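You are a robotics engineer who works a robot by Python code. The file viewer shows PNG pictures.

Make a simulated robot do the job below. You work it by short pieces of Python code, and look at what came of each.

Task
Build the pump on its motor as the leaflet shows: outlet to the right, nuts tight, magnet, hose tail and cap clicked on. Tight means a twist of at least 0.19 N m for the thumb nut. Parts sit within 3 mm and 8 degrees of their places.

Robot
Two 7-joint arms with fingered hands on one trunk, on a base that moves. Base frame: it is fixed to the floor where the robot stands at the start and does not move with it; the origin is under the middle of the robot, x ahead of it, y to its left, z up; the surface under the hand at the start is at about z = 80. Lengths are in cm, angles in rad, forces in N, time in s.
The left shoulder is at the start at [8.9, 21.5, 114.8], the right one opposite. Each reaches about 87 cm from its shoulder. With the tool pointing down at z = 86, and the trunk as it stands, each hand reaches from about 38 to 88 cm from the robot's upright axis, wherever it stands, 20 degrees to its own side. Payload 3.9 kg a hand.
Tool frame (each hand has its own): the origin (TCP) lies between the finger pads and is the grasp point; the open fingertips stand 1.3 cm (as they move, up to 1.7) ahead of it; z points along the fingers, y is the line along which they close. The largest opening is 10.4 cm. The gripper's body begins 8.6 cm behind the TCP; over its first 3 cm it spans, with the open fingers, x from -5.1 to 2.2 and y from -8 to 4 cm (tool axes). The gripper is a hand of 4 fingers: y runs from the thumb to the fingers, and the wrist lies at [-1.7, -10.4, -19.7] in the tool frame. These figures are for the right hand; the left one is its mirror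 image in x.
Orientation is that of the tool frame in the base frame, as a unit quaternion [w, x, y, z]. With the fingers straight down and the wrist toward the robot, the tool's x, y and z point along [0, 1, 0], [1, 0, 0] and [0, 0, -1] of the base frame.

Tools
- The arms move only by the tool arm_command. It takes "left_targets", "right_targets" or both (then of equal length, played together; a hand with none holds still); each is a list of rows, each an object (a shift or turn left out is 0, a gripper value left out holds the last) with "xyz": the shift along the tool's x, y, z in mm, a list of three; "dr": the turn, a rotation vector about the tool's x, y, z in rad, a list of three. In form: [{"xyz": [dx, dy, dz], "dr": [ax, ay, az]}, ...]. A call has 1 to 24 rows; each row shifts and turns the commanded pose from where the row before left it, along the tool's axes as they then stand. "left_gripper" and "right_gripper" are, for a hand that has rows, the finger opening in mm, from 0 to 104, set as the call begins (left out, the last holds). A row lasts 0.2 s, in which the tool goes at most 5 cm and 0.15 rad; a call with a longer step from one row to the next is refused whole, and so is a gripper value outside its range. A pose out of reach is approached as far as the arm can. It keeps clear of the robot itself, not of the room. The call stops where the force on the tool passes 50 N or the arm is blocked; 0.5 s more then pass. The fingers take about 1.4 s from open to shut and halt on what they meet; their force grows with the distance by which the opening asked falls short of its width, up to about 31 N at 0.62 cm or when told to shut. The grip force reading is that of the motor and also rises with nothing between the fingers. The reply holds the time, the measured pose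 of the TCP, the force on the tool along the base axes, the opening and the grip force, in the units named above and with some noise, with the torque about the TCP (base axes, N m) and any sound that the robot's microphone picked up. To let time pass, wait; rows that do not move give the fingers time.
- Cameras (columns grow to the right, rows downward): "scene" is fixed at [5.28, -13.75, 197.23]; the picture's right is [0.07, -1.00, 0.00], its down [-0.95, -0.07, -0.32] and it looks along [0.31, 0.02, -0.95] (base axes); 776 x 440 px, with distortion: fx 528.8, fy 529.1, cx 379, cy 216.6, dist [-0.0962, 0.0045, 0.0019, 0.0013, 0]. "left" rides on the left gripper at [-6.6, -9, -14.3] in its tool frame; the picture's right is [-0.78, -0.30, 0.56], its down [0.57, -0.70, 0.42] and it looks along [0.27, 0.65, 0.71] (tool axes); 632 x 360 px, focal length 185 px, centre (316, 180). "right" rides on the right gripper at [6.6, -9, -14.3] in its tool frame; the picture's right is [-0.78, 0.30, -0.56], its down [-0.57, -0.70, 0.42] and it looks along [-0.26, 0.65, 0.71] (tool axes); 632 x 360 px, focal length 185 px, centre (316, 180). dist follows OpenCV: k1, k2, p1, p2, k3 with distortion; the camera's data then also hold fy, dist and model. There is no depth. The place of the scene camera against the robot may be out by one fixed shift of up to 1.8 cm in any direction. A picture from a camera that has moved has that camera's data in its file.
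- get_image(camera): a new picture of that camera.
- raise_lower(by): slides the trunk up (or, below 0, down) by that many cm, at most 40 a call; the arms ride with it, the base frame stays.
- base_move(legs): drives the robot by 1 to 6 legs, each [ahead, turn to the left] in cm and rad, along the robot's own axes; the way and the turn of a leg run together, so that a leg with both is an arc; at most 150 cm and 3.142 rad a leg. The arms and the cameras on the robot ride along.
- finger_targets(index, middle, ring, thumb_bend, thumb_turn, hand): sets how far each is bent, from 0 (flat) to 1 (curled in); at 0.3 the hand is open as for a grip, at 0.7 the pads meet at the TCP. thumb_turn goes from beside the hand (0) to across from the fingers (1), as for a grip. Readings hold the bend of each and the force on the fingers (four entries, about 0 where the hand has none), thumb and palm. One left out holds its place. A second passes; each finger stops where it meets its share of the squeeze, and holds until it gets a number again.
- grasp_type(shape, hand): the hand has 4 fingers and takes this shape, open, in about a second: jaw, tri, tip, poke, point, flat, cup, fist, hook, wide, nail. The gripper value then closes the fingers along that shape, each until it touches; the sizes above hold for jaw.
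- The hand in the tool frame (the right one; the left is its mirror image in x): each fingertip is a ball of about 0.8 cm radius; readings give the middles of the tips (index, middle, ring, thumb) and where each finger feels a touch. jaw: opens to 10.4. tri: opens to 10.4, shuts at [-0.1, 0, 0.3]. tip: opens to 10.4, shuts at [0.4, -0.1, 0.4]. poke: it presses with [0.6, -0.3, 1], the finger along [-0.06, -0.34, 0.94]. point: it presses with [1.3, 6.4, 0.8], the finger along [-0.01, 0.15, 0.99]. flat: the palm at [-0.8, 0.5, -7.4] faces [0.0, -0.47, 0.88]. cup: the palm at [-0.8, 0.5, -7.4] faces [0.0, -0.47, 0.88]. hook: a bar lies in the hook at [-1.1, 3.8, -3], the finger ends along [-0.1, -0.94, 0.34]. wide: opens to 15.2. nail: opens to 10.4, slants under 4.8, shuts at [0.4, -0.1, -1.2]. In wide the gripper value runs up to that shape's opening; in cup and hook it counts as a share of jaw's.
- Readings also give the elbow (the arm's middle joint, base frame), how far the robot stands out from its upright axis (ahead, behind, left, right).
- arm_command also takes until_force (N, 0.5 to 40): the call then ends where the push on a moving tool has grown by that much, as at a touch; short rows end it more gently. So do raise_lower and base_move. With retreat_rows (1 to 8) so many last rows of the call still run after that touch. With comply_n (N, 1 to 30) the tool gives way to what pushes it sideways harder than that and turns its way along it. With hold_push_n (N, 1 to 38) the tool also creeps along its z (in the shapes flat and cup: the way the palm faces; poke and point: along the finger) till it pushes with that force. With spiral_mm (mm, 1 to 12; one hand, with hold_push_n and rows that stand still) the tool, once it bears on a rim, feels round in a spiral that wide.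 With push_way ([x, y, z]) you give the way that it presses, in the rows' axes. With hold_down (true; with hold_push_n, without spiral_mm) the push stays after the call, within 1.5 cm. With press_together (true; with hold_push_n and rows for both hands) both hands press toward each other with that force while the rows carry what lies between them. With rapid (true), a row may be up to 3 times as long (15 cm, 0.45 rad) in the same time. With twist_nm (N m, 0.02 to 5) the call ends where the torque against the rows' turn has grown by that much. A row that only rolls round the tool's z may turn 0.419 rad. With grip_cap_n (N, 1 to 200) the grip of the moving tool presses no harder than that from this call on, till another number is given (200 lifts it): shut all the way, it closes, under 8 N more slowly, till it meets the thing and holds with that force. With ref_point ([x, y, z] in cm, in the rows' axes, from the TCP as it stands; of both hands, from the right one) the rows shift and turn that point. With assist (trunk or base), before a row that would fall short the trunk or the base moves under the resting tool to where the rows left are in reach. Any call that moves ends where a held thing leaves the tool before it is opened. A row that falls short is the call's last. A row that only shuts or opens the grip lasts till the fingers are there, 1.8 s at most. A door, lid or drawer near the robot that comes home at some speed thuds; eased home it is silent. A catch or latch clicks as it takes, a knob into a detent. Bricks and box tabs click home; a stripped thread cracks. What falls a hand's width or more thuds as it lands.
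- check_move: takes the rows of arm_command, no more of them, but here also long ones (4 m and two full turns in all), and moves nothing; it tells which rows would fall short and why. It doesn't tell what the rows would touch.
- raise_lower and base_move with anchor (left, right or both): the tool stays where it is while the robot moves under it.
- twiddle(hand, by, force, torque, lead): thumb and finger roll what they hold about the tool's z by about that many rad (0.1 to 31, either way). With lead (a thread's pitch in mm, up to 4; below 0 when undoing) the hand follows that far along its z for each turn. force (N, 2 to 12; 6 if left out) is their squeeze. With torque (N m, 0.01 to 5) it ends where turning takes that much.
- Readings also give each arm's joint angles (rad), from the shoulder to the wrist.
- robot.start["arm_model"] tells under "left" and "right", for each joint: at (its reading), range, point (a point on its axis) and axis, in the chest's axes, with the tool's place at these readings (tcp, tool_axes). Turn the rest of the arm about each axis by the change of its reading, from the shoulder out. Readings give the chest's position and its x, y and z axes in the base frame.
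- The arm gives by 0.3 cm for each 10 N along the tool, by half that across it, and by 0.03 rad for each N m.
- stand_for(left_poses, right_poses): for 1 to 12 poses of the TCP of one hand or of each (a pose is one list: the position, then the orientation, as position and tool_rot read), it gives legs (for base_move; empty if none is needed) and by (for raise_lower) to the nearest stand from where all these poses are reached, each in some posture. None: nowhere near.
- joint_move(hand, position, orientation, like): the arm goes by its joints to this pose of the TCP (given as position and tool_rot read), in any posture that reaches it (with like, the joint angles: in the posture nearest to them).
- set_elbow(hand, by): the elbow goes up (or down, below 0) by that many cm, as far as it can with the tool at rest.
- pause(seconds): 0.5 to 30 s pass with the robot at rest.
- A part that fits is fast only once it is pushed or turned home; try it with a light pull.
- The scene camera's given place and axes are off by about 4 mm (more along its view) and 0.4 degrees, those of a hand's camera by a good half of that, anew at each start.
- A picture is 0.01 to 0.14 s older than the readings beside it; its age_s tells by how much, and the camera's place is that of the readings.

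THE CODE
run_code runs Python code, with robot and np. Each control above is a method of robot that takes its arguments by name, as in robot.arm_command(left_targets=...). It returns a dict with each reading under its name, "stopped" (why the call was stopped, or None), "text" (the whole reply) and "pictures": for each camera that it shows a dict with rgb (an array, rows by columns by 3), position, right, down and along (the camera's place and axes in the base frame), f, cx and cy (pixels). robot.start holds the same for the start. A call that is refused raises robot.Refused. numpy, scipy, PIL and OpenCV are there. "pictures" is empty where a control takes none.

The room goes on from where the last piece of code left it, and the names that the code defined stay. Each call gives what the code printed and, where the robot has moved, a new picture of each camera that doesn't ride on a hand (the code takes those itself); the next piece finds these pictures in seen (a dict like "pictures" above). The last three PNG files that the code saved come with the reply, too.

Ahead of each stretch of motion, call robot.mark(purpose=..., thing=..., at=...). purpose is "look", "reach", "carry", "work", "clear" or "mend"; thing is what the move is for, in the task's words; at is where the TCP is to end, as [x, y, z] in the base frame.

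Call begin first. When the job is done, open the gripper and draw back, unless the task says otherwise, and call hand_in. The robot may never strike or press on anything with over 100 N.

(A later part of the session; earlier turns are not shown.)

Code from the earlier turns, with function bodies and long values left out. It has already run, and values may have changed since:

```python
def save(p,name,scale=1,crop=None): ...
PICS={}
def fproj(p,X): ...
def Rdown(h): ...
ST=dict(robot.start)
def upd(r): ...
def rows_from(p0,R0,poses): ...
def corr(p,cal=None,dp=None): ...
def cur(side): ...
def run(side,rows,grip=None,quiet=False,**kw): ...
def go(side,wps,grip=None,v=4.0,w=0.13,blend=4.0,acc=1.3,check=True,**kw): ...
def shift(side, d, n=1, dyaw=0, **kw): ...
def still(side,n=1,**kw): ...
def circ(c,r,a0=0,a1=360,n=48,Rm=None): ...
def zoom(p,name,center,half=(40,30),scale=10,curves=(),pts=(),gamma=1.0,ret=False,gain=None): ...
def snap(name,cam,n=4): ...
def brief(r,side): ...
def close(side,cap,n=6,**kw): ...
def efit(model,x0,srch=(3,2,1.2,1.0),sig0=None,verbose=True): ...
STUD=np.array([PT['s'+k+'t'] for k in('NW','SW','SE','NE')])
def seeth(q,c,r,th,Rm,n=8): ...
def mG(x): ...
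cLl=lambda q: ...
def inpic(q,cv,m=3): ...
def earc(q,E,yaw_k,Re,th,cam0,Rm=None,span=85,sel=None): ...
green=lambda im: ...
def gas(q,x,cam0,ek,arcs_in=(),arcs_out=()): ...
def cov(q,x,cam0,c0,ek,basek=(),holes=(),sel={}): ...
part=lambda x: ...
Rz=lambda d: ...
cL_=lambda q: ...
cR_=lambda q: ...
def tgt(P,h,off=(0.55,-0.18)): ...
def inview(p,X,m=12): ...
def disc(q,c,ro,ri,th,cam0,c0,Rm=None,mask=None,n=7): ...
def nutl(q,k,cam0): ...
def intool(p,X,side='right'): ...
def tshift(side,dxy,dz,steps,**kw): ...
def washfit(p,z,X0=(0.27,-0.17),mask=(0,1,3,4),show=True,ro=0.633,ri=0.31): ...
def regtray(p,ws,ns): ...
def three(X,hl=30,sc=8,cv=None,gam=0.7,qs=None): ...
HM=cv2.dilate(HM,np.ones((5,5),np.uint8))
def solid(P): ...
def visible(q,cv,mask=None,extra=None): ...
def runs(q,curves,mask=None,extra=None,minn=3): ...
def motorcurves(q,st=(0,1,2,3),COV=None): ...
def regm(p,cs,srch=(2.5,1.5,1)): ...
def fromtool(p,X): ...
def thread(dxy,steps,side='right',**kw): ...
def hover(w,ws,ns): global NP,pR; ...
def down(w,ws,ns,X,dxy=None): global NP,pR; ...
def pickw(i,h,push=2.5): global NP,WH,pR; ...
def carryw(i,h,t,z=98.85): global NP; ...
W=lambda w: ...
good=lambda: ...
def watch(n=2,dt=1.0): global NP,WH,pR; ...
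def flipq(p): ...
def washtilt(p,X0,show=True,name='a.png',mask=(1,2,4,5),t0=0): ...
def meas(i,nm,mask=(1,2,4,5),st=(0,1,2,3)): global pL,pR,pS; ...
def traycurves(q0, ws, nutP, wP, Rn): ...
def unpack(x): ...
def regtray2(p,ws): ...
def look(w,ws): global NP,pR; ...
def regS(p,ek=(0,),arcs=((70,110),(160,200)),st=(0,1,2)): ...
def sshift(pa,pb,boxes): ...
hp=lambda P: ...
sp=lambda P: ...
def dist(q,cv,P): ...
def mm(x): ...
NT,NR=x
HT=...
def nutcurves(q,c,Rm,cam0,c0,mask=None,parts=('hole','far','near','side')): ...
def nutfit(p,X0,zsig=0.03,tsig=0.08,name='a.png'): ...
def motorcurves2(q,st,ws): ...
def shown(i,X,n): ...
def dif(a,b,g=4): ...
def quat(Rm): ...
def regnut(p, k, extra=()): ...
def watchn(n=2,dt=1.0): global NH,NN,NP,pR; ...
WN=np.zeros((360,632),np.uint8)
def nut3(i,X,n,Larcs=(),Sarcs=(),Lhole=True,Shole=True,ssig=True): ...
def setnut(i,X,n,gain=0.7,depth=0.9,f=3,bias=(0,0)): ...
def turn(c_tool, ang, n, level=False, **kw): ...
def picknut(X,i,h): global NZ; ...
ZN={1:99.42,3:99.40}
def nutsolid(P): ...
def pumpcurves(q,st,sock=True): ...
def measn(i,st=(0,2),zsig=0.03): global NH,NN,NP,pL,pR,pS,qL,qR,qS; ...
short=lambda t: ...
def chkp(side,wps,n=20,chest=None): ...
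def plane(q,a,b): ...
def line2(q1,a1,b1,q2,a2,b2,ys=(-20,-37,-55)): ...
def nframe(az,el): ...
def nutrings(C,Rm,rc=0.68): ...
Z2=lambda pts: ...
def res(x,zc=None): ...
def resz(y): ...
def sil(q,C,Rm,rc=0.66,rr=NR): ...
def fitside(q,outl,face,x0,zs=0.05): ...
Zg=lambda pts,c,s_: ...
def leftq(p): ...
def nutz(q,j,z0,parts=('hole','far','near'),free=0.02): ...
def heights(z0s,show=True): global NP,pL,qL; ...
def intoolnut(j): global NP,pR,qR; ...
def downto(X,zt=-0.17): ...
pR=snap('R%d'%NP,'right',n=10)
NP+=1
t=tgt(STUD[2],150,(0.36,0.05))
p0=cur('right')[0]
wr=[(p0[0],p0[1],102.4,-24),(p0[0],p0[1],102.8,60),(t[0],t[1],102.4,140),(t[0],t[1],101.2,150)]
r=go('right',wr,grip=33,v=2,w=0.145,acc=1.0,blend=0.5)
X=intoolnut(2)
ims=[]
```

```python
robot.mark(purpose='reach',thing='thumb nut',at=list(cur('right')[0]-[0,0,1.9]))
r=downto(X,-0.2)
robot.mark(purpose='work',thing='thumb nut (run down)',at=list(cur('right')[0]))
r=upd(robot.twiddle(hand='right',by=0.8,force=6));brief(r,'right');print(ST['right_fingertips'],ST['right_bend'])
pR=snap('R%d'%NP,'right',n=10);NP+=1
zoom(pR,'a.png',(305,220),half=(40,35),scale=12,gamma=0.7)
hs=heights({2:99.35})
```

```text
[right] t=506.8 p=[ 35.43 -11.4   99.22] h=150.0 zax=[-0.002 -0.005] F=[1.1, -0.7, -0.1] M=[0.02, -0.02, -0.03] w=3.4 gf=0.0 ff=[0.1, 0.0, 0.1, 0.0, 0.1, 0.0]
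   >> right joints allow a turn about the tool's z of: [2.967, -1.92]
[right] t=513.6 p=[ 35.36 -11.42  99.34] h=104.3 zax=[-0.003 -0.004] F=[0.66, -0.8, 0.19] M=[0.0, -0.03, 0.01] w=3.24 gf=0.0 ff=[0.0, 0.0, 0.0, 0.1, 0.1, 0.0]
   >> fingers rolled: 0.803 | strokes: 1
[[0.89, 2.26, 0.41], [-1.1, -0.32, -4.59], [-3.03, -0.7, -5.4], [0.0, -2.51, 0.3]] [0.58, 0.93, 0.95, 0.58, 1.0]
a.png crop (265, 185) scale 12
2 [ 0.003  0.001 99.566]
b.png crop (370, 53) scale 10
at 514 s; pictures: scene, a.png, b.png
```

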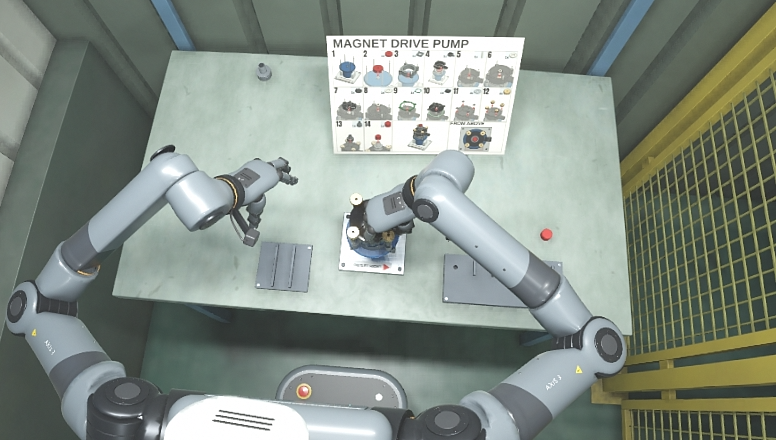

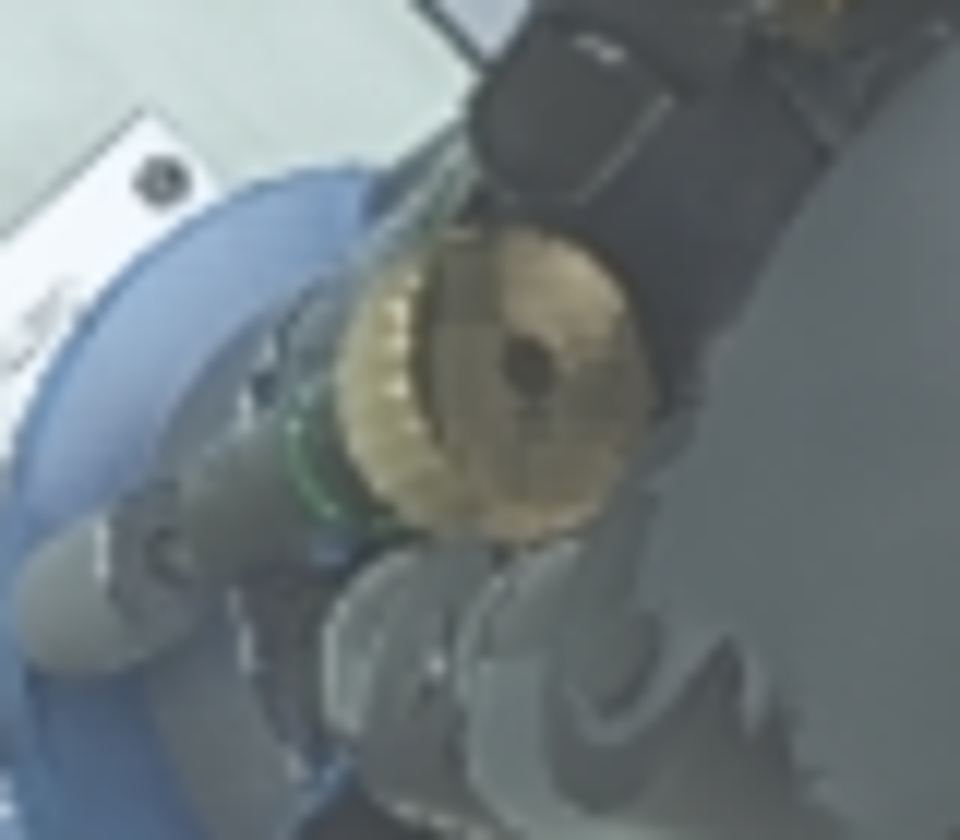

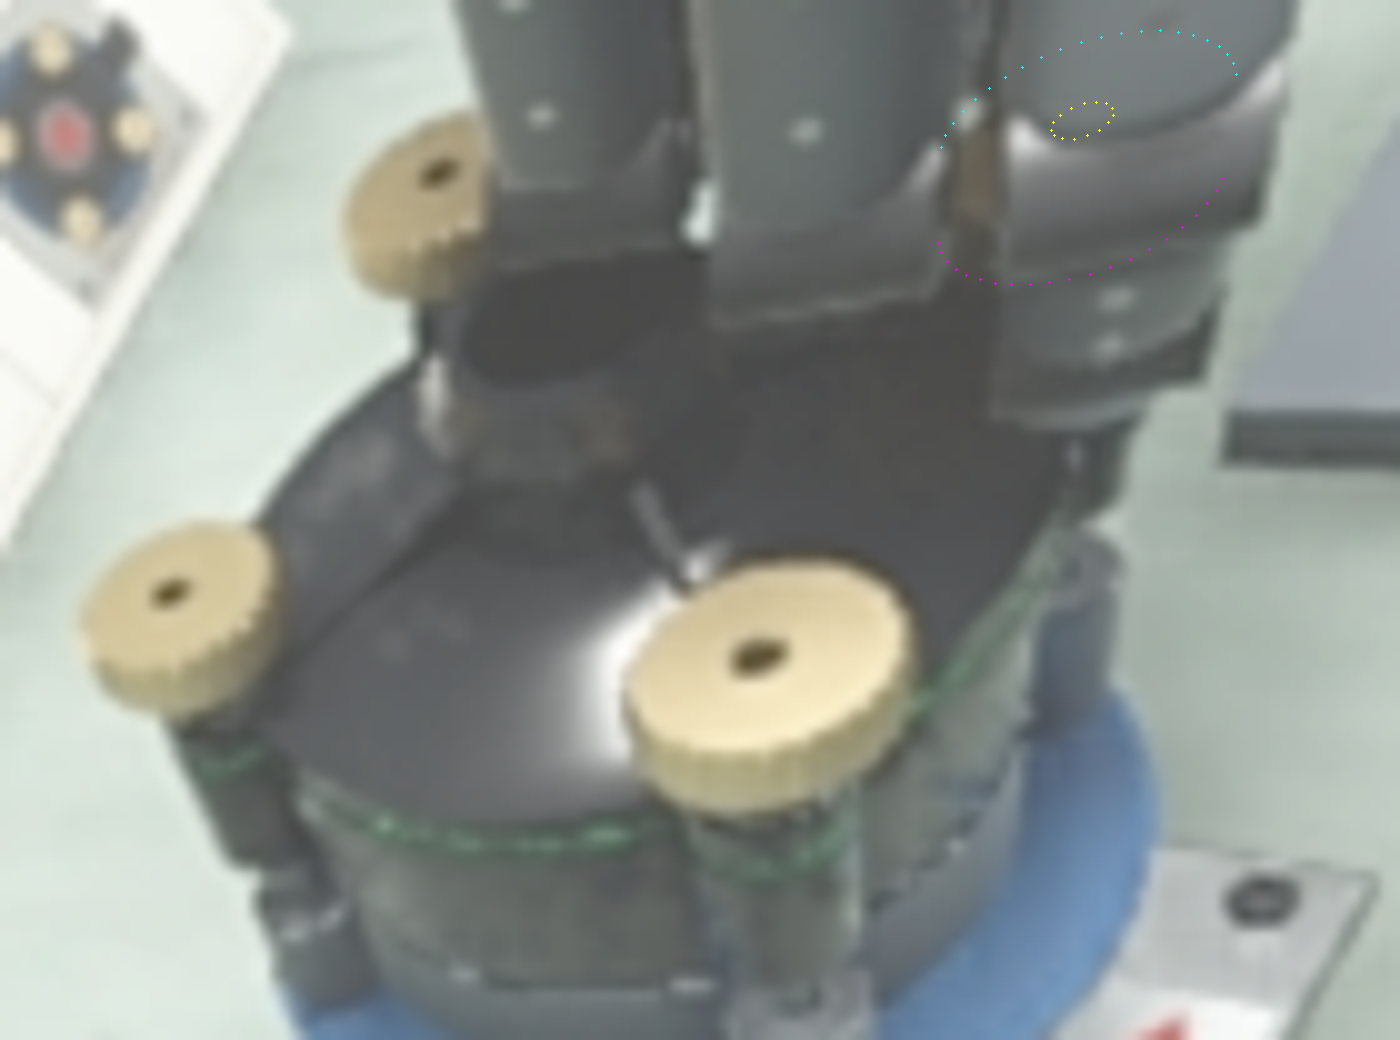

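```python
def swing(j,h1,off,z=None,w=0.145,**kw):
    # open fingers go round nut j to heading h1; off = nut axis in the tool frame; DB = bias of the pose readings
    p0,R0=cur('right');h0=np.degrees(np.arctan2(R0[1,1],R0[0,1]));d=(h1-h0+180)%360-180
    c=p0[:2]+R0[:2,0]*off[0]+R0[:2,1]*off[1];n=int(np.ceil(abs(np.radians(d))/w));z=p0[2] if z is None else z
    ps=[(np.array([*tgt(c,h0+d*k/n,off),p0[2]+(z-p0[2])*k/n]),Rdown(h0+d*k/n)) for k in range(1,n+1)]
    return run('right',rows_from(p0,R0,ps),**kw)
r=swing(2,176,(0.36,0.08),z=99.25,until_force=4)
hs=heights({0:99.4,1:99.4,2:99.35,3:99.4});X=intoolnut(2)
```

```text
[right] t=516.2 p=[ 35.22 -11.26  99.18] h=172.3 zax=[-0.003  0.001] F=[-0.8, -0.1, -0.6] M=[-0.02, -0.04, -0.01] w=3.28 gf=0.0 ff=[0.0, 0.1, 0.0, 0.1, 0.0, 0.0]
   >> right joints allow a turn about the tool's z of: [4.363, -1.571] | stopped in row 9 (right hand): the force on the tool changed by as much as was asked; the commanded pose now lies on the row's line, as far along as the tool got
0 [ 0.023  0.02  99.367]
1 [ 0.001  0.004 99.328]
2 [-0.003 -0.    99.221]
3 [ 0.019  0.011 99.358]
b.png crop (370, 53) scale 10
dp [-0.12 -0.07 -0.06] nut top in tool [ 0.472  0.045 -0.24 ]
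a.png crop (235, 185) scale 9
at 516 s; pictures: scene, b.png, a.png
```

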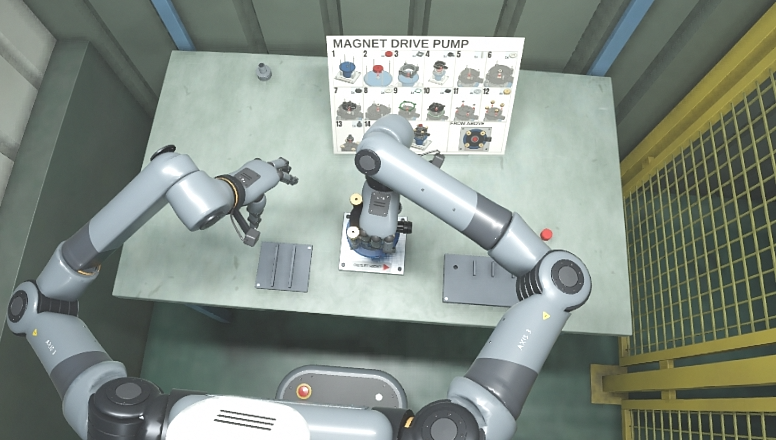

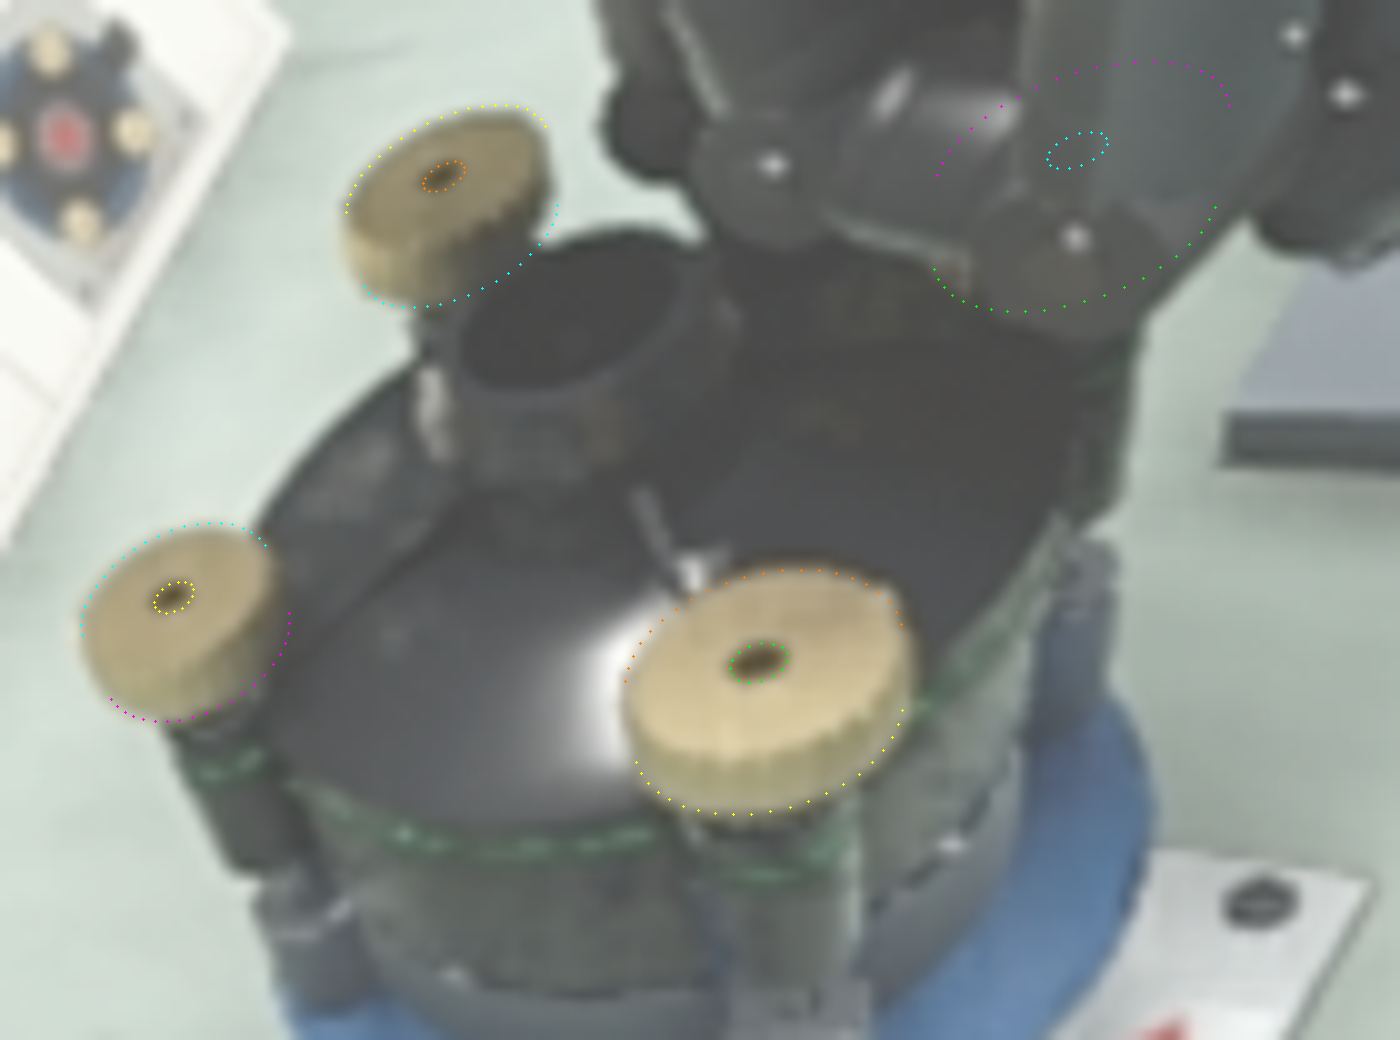

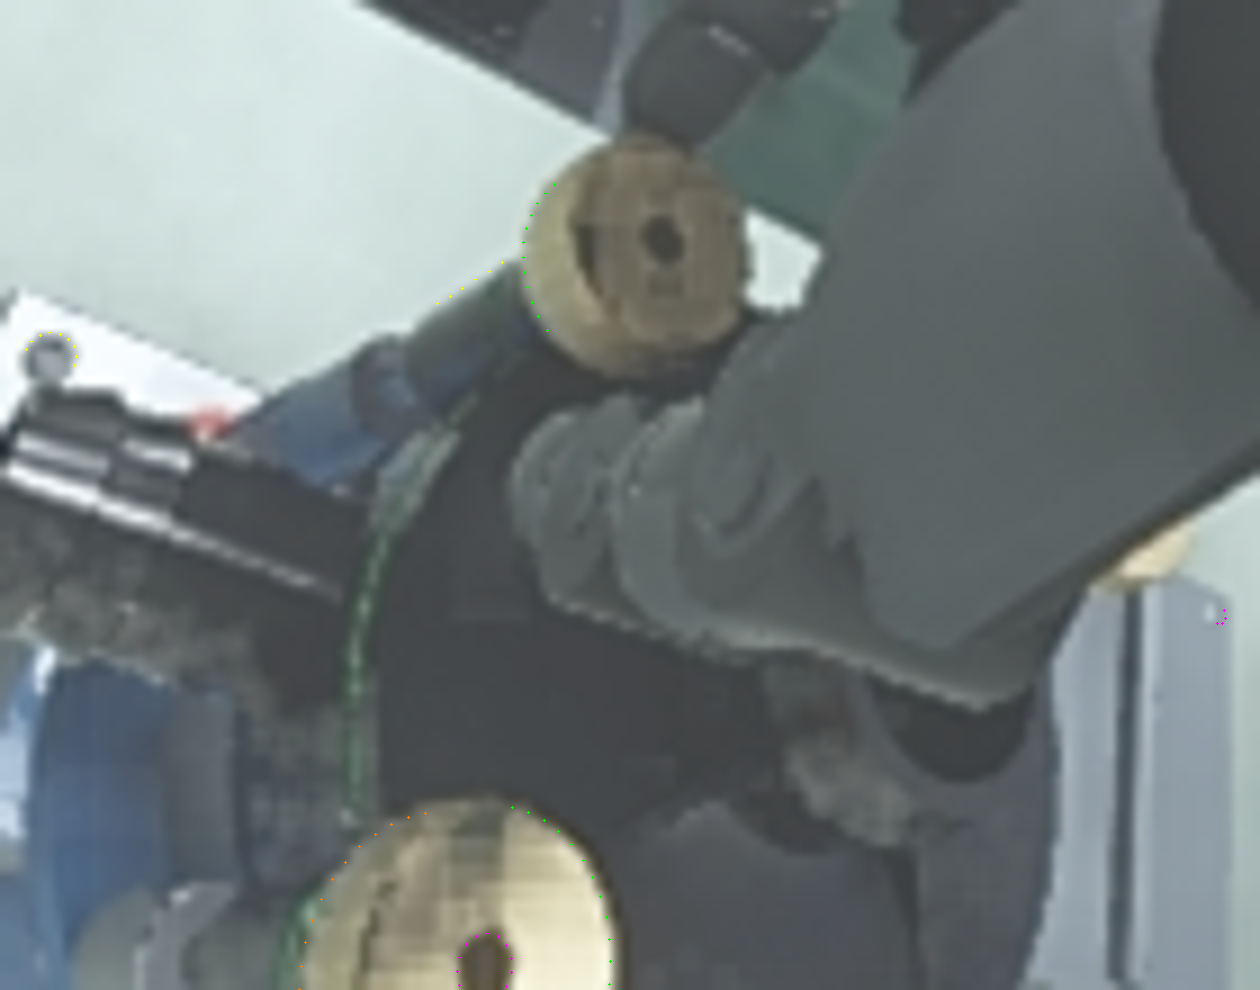

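```python
REF=pR
r=tshift('right',(0.1,0),0,[0.0],quiet=True)
r=close('right',9)
z0=cur('right')[0][2]
r=turn((0.4,0.03,0),95,12,hold_push_n=3,twist_nm=0.15);print('dz',cur('right')[0][2]-z0,ST['right_fingertips'])
pR=snap('R%d'%NP,'right',n=10);NP+=1
zoom(pR,'a.png',(305,220),half=(40,35),scale=12,gamma=0.7)
```

```text
[right] t=518.1 p=[ 35.1  -11.26  99.15] h=172.2 zax=[-0.004  0.001] F=[-0.76, -0.18, 0.16] M=[0.02, 0.03, -0.01] w=1.66 gf=7.8 ff=[7.8, 0.1, 0.0, 0.0, 5.9, 0.1]
   touch [[0.74, 1.2, 0.53], None, None, [0.14, -1.15, 0.25]]
   >> right joints allow a turn about the tool's z of: [3.316, -1.571]
   tips [[0.78, 1.73, 0.44], [-1.15, -0.31, -5.06], [-2.99, -0.67, -5.83], [-0.07, -1.75, 0.27]]
[right] t=520.9 p=[ 35.6  -11.82  99.12] h=77.1 zax=[0.003 0.008] F=[3.0, -0.8, 2.4] M=[-0.01, 0.02, 0.04] w=1.74 gf=9.1 ff=[9.1, 0.1, 0.1, 0.0, 10.9, 0.0]
   touch [[0.57, 1.1, 0.34], None, None, [0.12, -1.28, 0.28]]
   >> right joints allow a turn about the tool's z of: [1.745, -3.142]
dz -0.033588286112632204 [[0.82, 1.52, 0.42], [-1.15, -0.17, -5.72], [-2.99, -0.48, -6.41], [-0.22, -1.74, 0.28]]
a.png crop (265, 185) scale 12
at 521 s; pictures: scene, a.png
```

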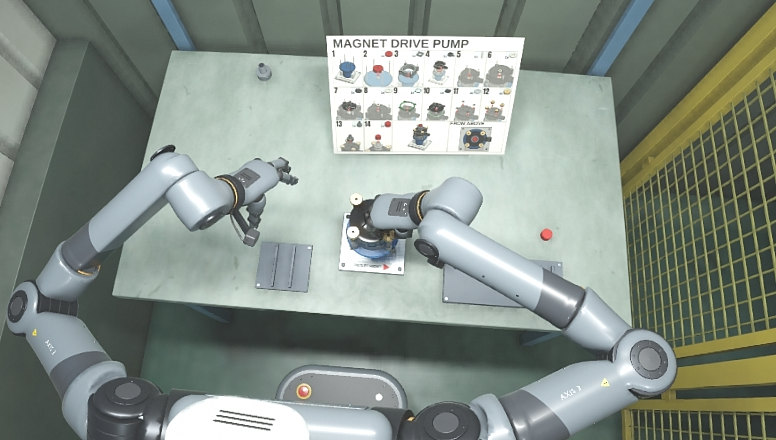

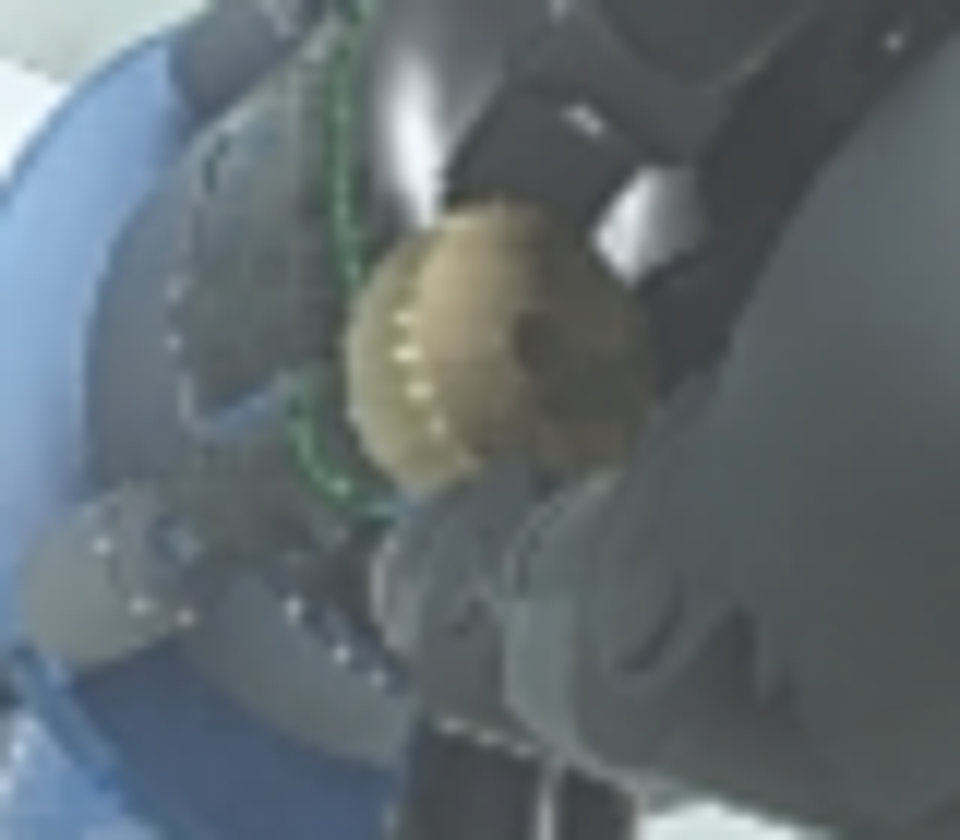

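```python
z0=cur('right')[0][2]
r=shift('right',[0,0,0.4],n=4,until_force=6);print('dz',cur('right')[0][2]-z0)
r=still('right',2)
pR=snap('R%d'%NP,'right',n=10);NP+=1
zoom(pR,'a.png',(305,220),half=(40,35),scale=12,gamma=0.7)
```

```text
[right] t=521.9 p=[ 35.66 -11.85  99.2 ] h=77.1 zax=[0.003 0.009] F=[4.2, -1.9, -1.7] M=[-0.01, -0.03, 0.04] w=1.45 gf=8.9 ff=[8.0, 0.0, 0.0, 0.1, 10.2, 0.0]
   touch [[0.64, 1.01, 0.59], None, None, [0.27, -1.25, 0.29]]
   >> right joints allow a turn about the tool's z of: [1.745, -3.142]
dz 0.08451397352138201
[right] t=522.4 p=[ 35.65 -11.85  99.2 ] h=77.1 zax=[0.003 0.009] F=[4.13, -1.45, -1.06] M=[0.01, -0.01, 0.06] w=1.45 gf=8.9 ff=[8.1, 0.0, 0.0, 0.0, 10.3, 0.0]
   touch [[0.67, 0.95, 0.51], None, None, [0.26, -1.25, 0.29]]
   >> right joints allow a turn about the tool's z of: [1.745, -3.142]
a.png crop (265, 185) scale 12
at 522 s; pictures: scene, a.png
```

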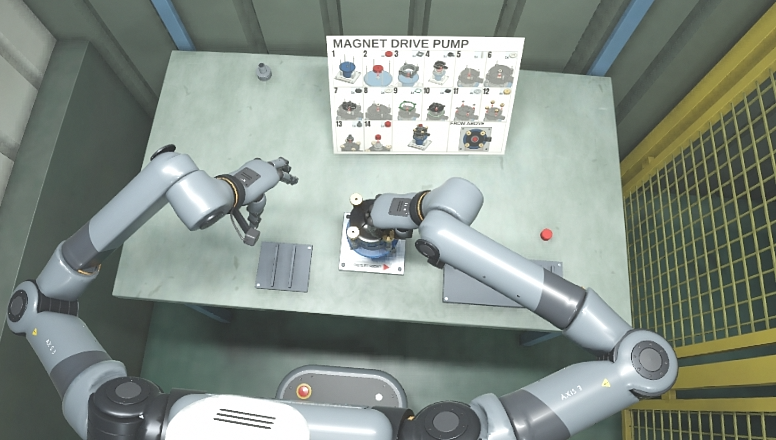

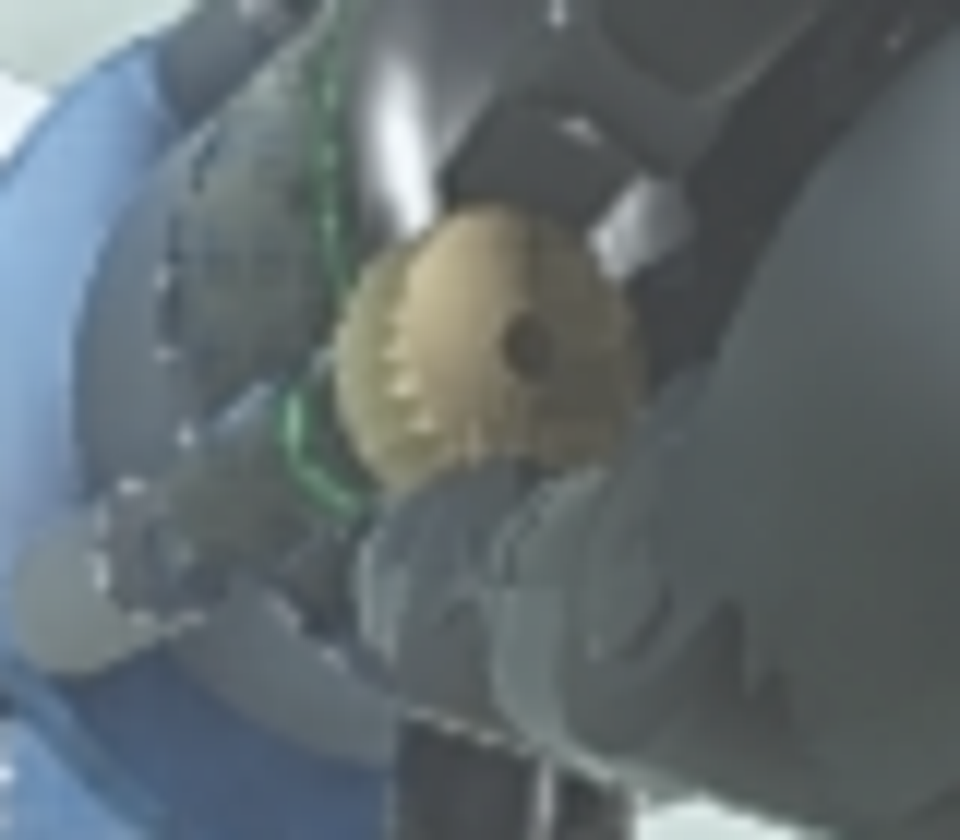

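```python
OFF=(0.4,0.03);Z0={'xyz':[0,0,0]}
def hd(side='right'):
    R0=cur(side)[1];return np.degrees(np.arctan2(R0[1,1],R0[0,1]))
def arc(c0,c1,h0,h1,z0,z1,n,off,ease=True):
    k=np.arange(1,n+1)/n
    if ease:
        w=np.ones(n);w[0]=w[-1]=0.55;k=np.cumsum(w)/w.sum()
    return [(np.array([*tgt(np.array(c0)+(np.array(c1)-c0)*f,h0+(h1-h0)*f,off),z0+(z1-z0)*f]),Rdown(h0+(h1-h0)*f)) for f in k]
def back(c1,h1,z1,off,grip=31,w=0.145):
    r=still('right',1,grip=grip,quiet=True)
    p0,R0=cur('right');h0=hd();h0=h1+(h0-h1+180)%360-180;c0=p0[:2]+R0[:2,0]*off[0]+R0[:2,1]*off[1]
    n=int(np.ceil(abs(np.radians(h1-h0))/w+0.9))
    return run('right',rows_from(p0,R0,arc(c0,c1,h0,h1,p0[2],z1,n,off)))
r=back((35.03,-11.66),172,99.17,OFF)
def cmp(REF,p,ptsN,ptsB):
    sN=sshift(REF,p,ptsN);sB=sshift(REF,p,ptsB);print('nut',sN.round(2).tolist(),'bg',sB.round(2).tolist())
X=intoolnut(2)
save(np.hstack([zoom(p,'',(300,222),half=(36,36),scale=10,gamma=0.7,ret=True) for p in(REF,pR)]),'b.png')
```

```text
[right] t=527.8 p=[ 35.04 -11.12  99.27] h=171.8 zax=[0.005 0.002] F=[0.3, -0.7, 0.3] M=[0.0, 0.0, -0.01] w=3.07 gf=0.1 ff=[0.0, 0.1, 0.0, 0.0, 0.0, 0.0]
   >> right joints allow a turn about the tool's z of: [3.316, -1.571]
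dp [-0.15 -0.04  0.14] nut top in tool [ 0.579 -0.229 -0.196]
a.png crop (235, 185) scale 9
crop (264, 186) scale 10
crop (264, 186) scale 10
at 528 s; pictures: scene, a.png, b.png
```

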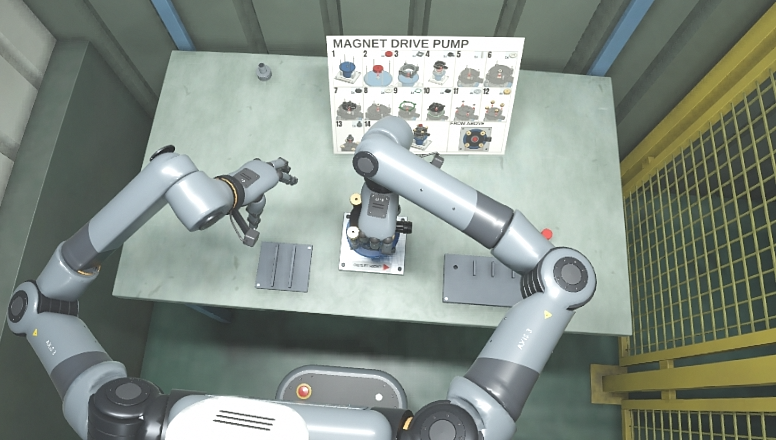

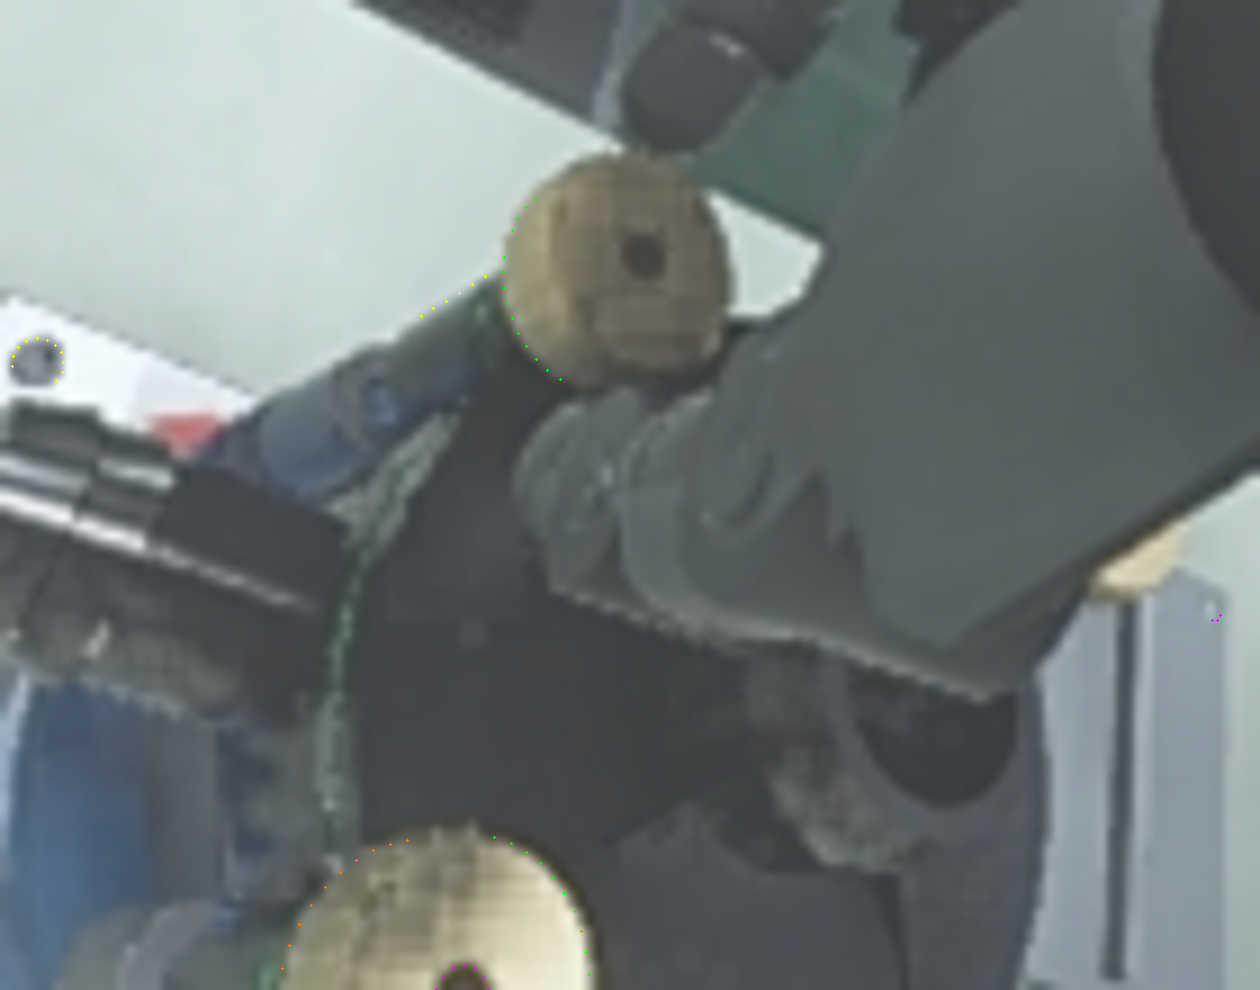

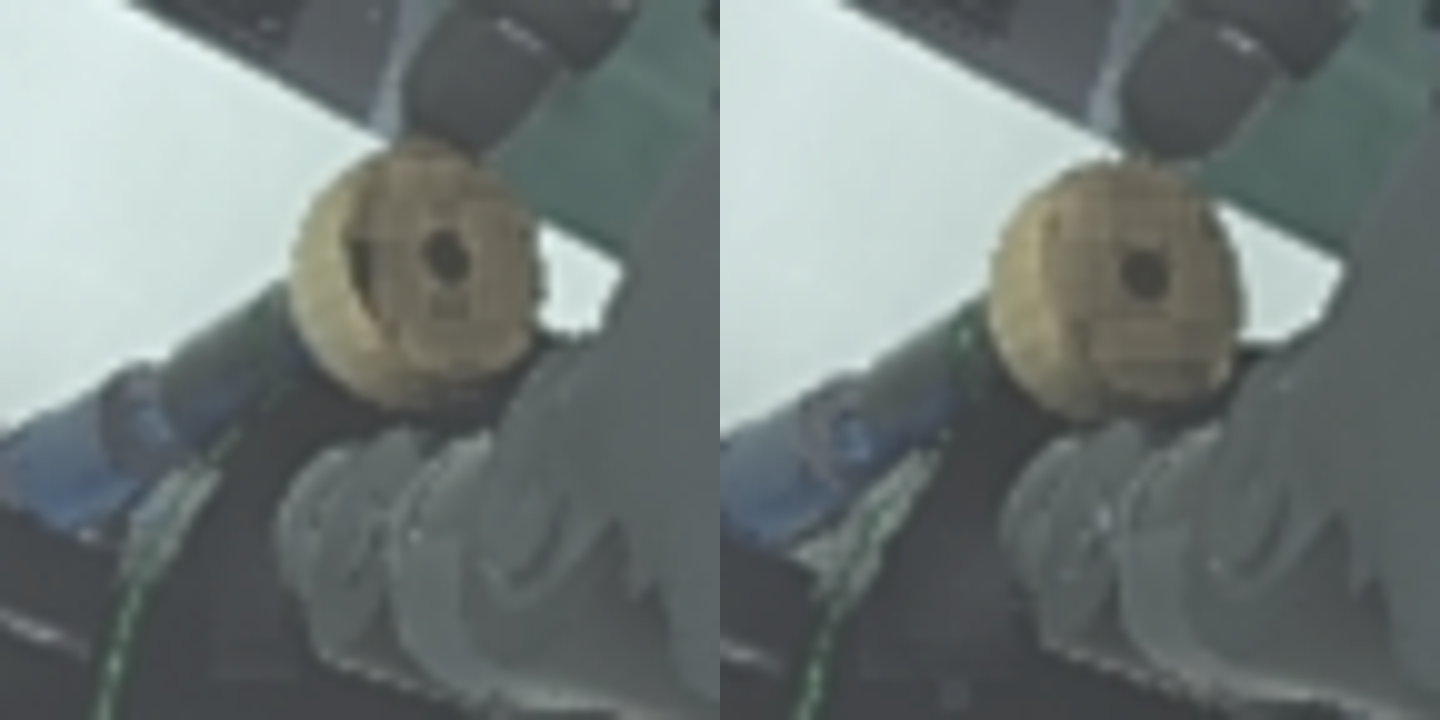

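```python
HO=HT.copy()
def gask(q,j):
    # green gasket line round the cover and the ear
    return []
def rnut(p,j,z0,name=None,zs=0.3):
    q0=corr(p,None,p.get('dp',np.zeros(6)));keep=ZN.pop(j)
    cs=runs(q0,pumpcurves(q0,(),sock=False),HT|WN|HM,extra=nutsolid);ZN[j]=keep
    c0=np.array([*STUD[j][:2],z0]);cam0=np.array(q0['position'])
    cs=[(c_,o) for c_,o in cs if np.min(np.linalg.norm(fproj(q0,c_)-fproj(q0,c0-[0,0,0.5]),axis=1))>15]
    def mm(x):
        q=corr(p,None,x[:6]);q['_c']=1
        return [(q,c_,o) for c_,o in cs]+nutcurves(q,np.array([*STUD[j][:2],x[6]]),np.eye(3),cam0,c0)
    x=efit(mm,np.r_[p.get('dp',np.zeros(6)),z0],sig0=[.1]*3+[.002]*3+[zs],srch=(3,2,1.5,1),verbose=False);p['dp']=x[:6];cv=mm(x)
    if name: zoom(cv[0][0],name,(305,240),half=(70,55),scale=9,gamma=0.7,curves=[c_[1] for c_ in cv])
    return x[6],intool(p,[*STUD[j][:2],x[6]])
print([k for k in PICS if k.startswith('R1')][-10:])
for k in [k for k in PICS if k.startswith('R1')][-10:]:
    p=PICS[k]
    if p['tips'][0][1]>2.1: print(k,p['tcp'].round(2),round(np.degrees(np.arctan2(p['Rt'][1,1],p['Rt'][0,1]))),rnut(p,2,99.38,'a.png' if p is pR else None))
```

```text
['R143', 'R144', 'R146', 'R147', 'R150', 'R151', 'R154', 'R155', 'R156', 'R157']
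R144 [ 35.5  -11.6  101.23] 128 (np.float64(99.38051175542574), array([0.355, 0.133, 1.764]))
R146 [ 35.5  -11.6  101.23] 128 (np.float64(99.36398844275698), array([0.352, 0.126, 1.761]))
R150 [ 35.44 -11.46 101.1 ] 150 (np.float64(99.34667548689245), array([0.379, 0.111, 1.753]))
R151 [ 35.36 -11.42  99.34] 104 (np.float64(99.34817014474675), array([ 0.289, -0.219, -0.136]))
R154 [ 35.22 -11.26  99.18] 172 (np.float64(99.37338062381772), array([ 0.47 ,  0.051, -0.192]))
a.png crop (235, 185) scale 9
R157 [ 35.04 -11.12  99.27] 172 (np.float64(99.35789956142075), array([ 0.591, -0.227, -0.158]))
at 528 s; pictures: a.png
```

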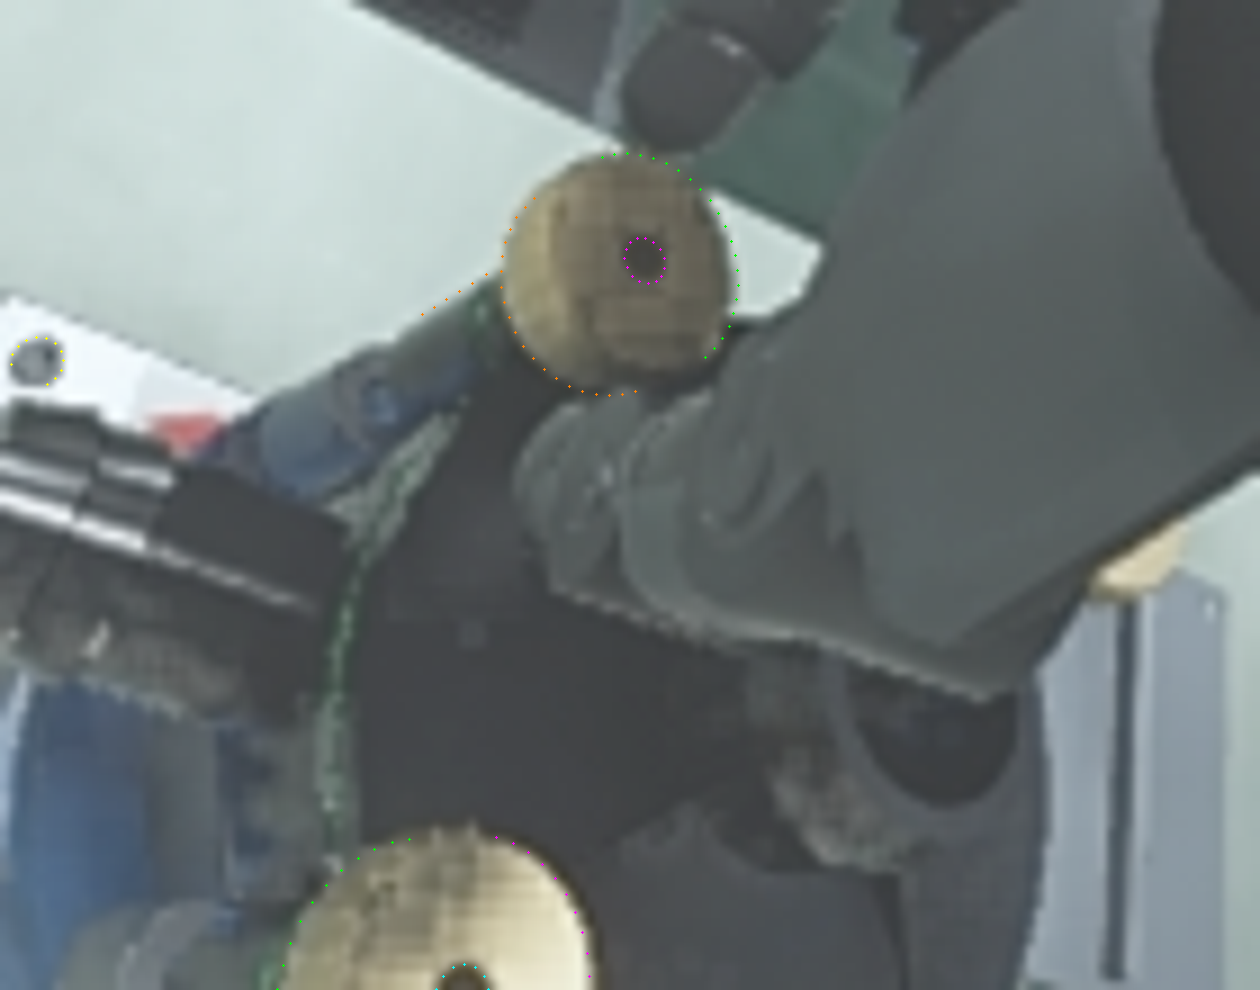

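```python
OFF=(0.37,0.06)
def stroke(X,deg,off,cap=9,push=3,tw=0.12,zt=-0.17,w=0.145,dc=(0,0)):
    # X: nut top in the tool frame; centre on it, shut, turn clockwise
    p0,R0=cur('right');h0=hd();c=p0[:2]+R0[:2,0]*X[0]+R0[:2,1]*X[1];z=p0[2]-(X[2]-zt)
    p1=np.array([*tgt(c,h0,off),z]);n=int(np.ceil(np.radians(deg)/w+0.9))
    rows=rows_from(p0,R0,[(p1,Rdown(h0))]+arc(c,c+np.array(dc),h0,h0-deg,z,z,n,off))
    rows=rows[:1]+[Z0]+rows[1:]
    r=run('right',rows,grip=0,grip_cap_n=cap,hold_push_n=push,twist_nm=tw);return r,c,z
def look(j,name=None):
    global pR,NP
    pR=snap('R%d'%NP,'right',n=8);NP+=1;z,X=rnut(pR,j,ZN[j],name);ZN[j]=z;print('   nut',j,'z %.3f'%z,'tool',X.round(2));return X
ZN[2]=99.36;X=look(2)
for k in range(3):
    r,c,z=stroke(X,95,OFF)
    if r['stopped']:break
    r=back((35.15,-11.72),172,ZN[2]-0.17,OFF);X=look(2,'a.png')
```

```text
   nut 2 z 99.365 tool [ 0.6  -0.23 -0.16]
[right] t=531.1 p=[ 35.54 -11.98  98.85] h=77.1 zax=[-0.002  0.   ] F=[2.1, -0.8, 2.4] M=[-0.04, -0.02, 0.05] w=2.31 gf=9.1 ff=[6.8, 0.1, 0.1, 0.0, 8.4, 0.1]
   touch [[0.75, 1.11, 0.26], None, None, [-0.1, -1.07, 0.19]]
   >> right joints allow a turn about the tool's z of: [1.745, -3.142]
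[right] t=535.7 p=[ 35.2  -11.2   99.26] h=171.9 zax=[-0.001  0.007] F=[0.2, -0.1, 0.7] M=[-0.01, 0.01, 0.01] w=2.89 gf=0.0 ff=[0.1, 0.0, 0.0, 0.0, 0.0, 0.0]
   >> right joints allow a turn about the tool's z of: [2.269, -1.571]
a.png crop (235, 185) scale 9
   nut 2 z 99.325 tool [ 0.49  0.09 -0.24]
[right] t=539.1 p=[ 35.47 -11.79  99.1 ] h=77.0 zax=[-0.  0.] F=[1.3, 1.2, 1.9] M=[0.04, 0.0, 0.06] w=1.9 gf=8.7 ff=[10.0, 0.0, 0.1, 0.0, 8.5, 0.1]
   touch [[0.79, 1.12, 0.31], None, None, [-0.01, -1.32, 0.15]]
   >> right joints allow a turn about the tool's z of: [1.745, -3.142]
[right] t=543.6 p=[ 35.25 -11.42  99.09] h=171.9 zax=[-0.003  0.002] F=[0.3, 0.0, -0.2] M=[0.0, 0.01, 0.02] w=2.98 gf=0.1 ff=[0.0, 0.0, 0.1, 0.0, 0.1, 0.1]
   >> right joints allow a turn about the tool's z of: [2.269, -1.571]
a.png crop (235, 185) scale 9
   nut 2 z 99.261 tool [ 0.3   0.31 -0.24]
[right] t=547.0 p=[ 35.6  -11.79  98.96] h=76.6 zax=[0.006 0.002] F=[4.2, 0.4, 2.9] M=[0.0, 0.02, 0.02] w=2.13 gf=9.1 ff=[8.5, 0.1, 0.1, 0.0, 8.8, 0.1]
   touch [[0.74, 1.11, 0.39], None, None, [0.18, -1.24, 0.2]]
   >> right joints allow a turn about the tool's z of: [1.745, -3.142]
[right] t=552.5 p=[ 35.04 -11.4   99.  ] h=172.0 zax=[-0.001  0.   ] F=[-0.6, -1.0, 1.2] M=[0.02, -0.03, 0.01] w=3.12 gf=0.0 ff=[0.1, 0.0, 0.0, 0.0, 0.1, 0.0]
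   >> right joints allow a turn about the tool's z of: [3.316, -1.571]
a.png crop (235, 185) scale 9
   nut 2 z 99.257 tool [ 0.3  -0.15 -0.35]
at 552 s; pictures: scene, a.png
```

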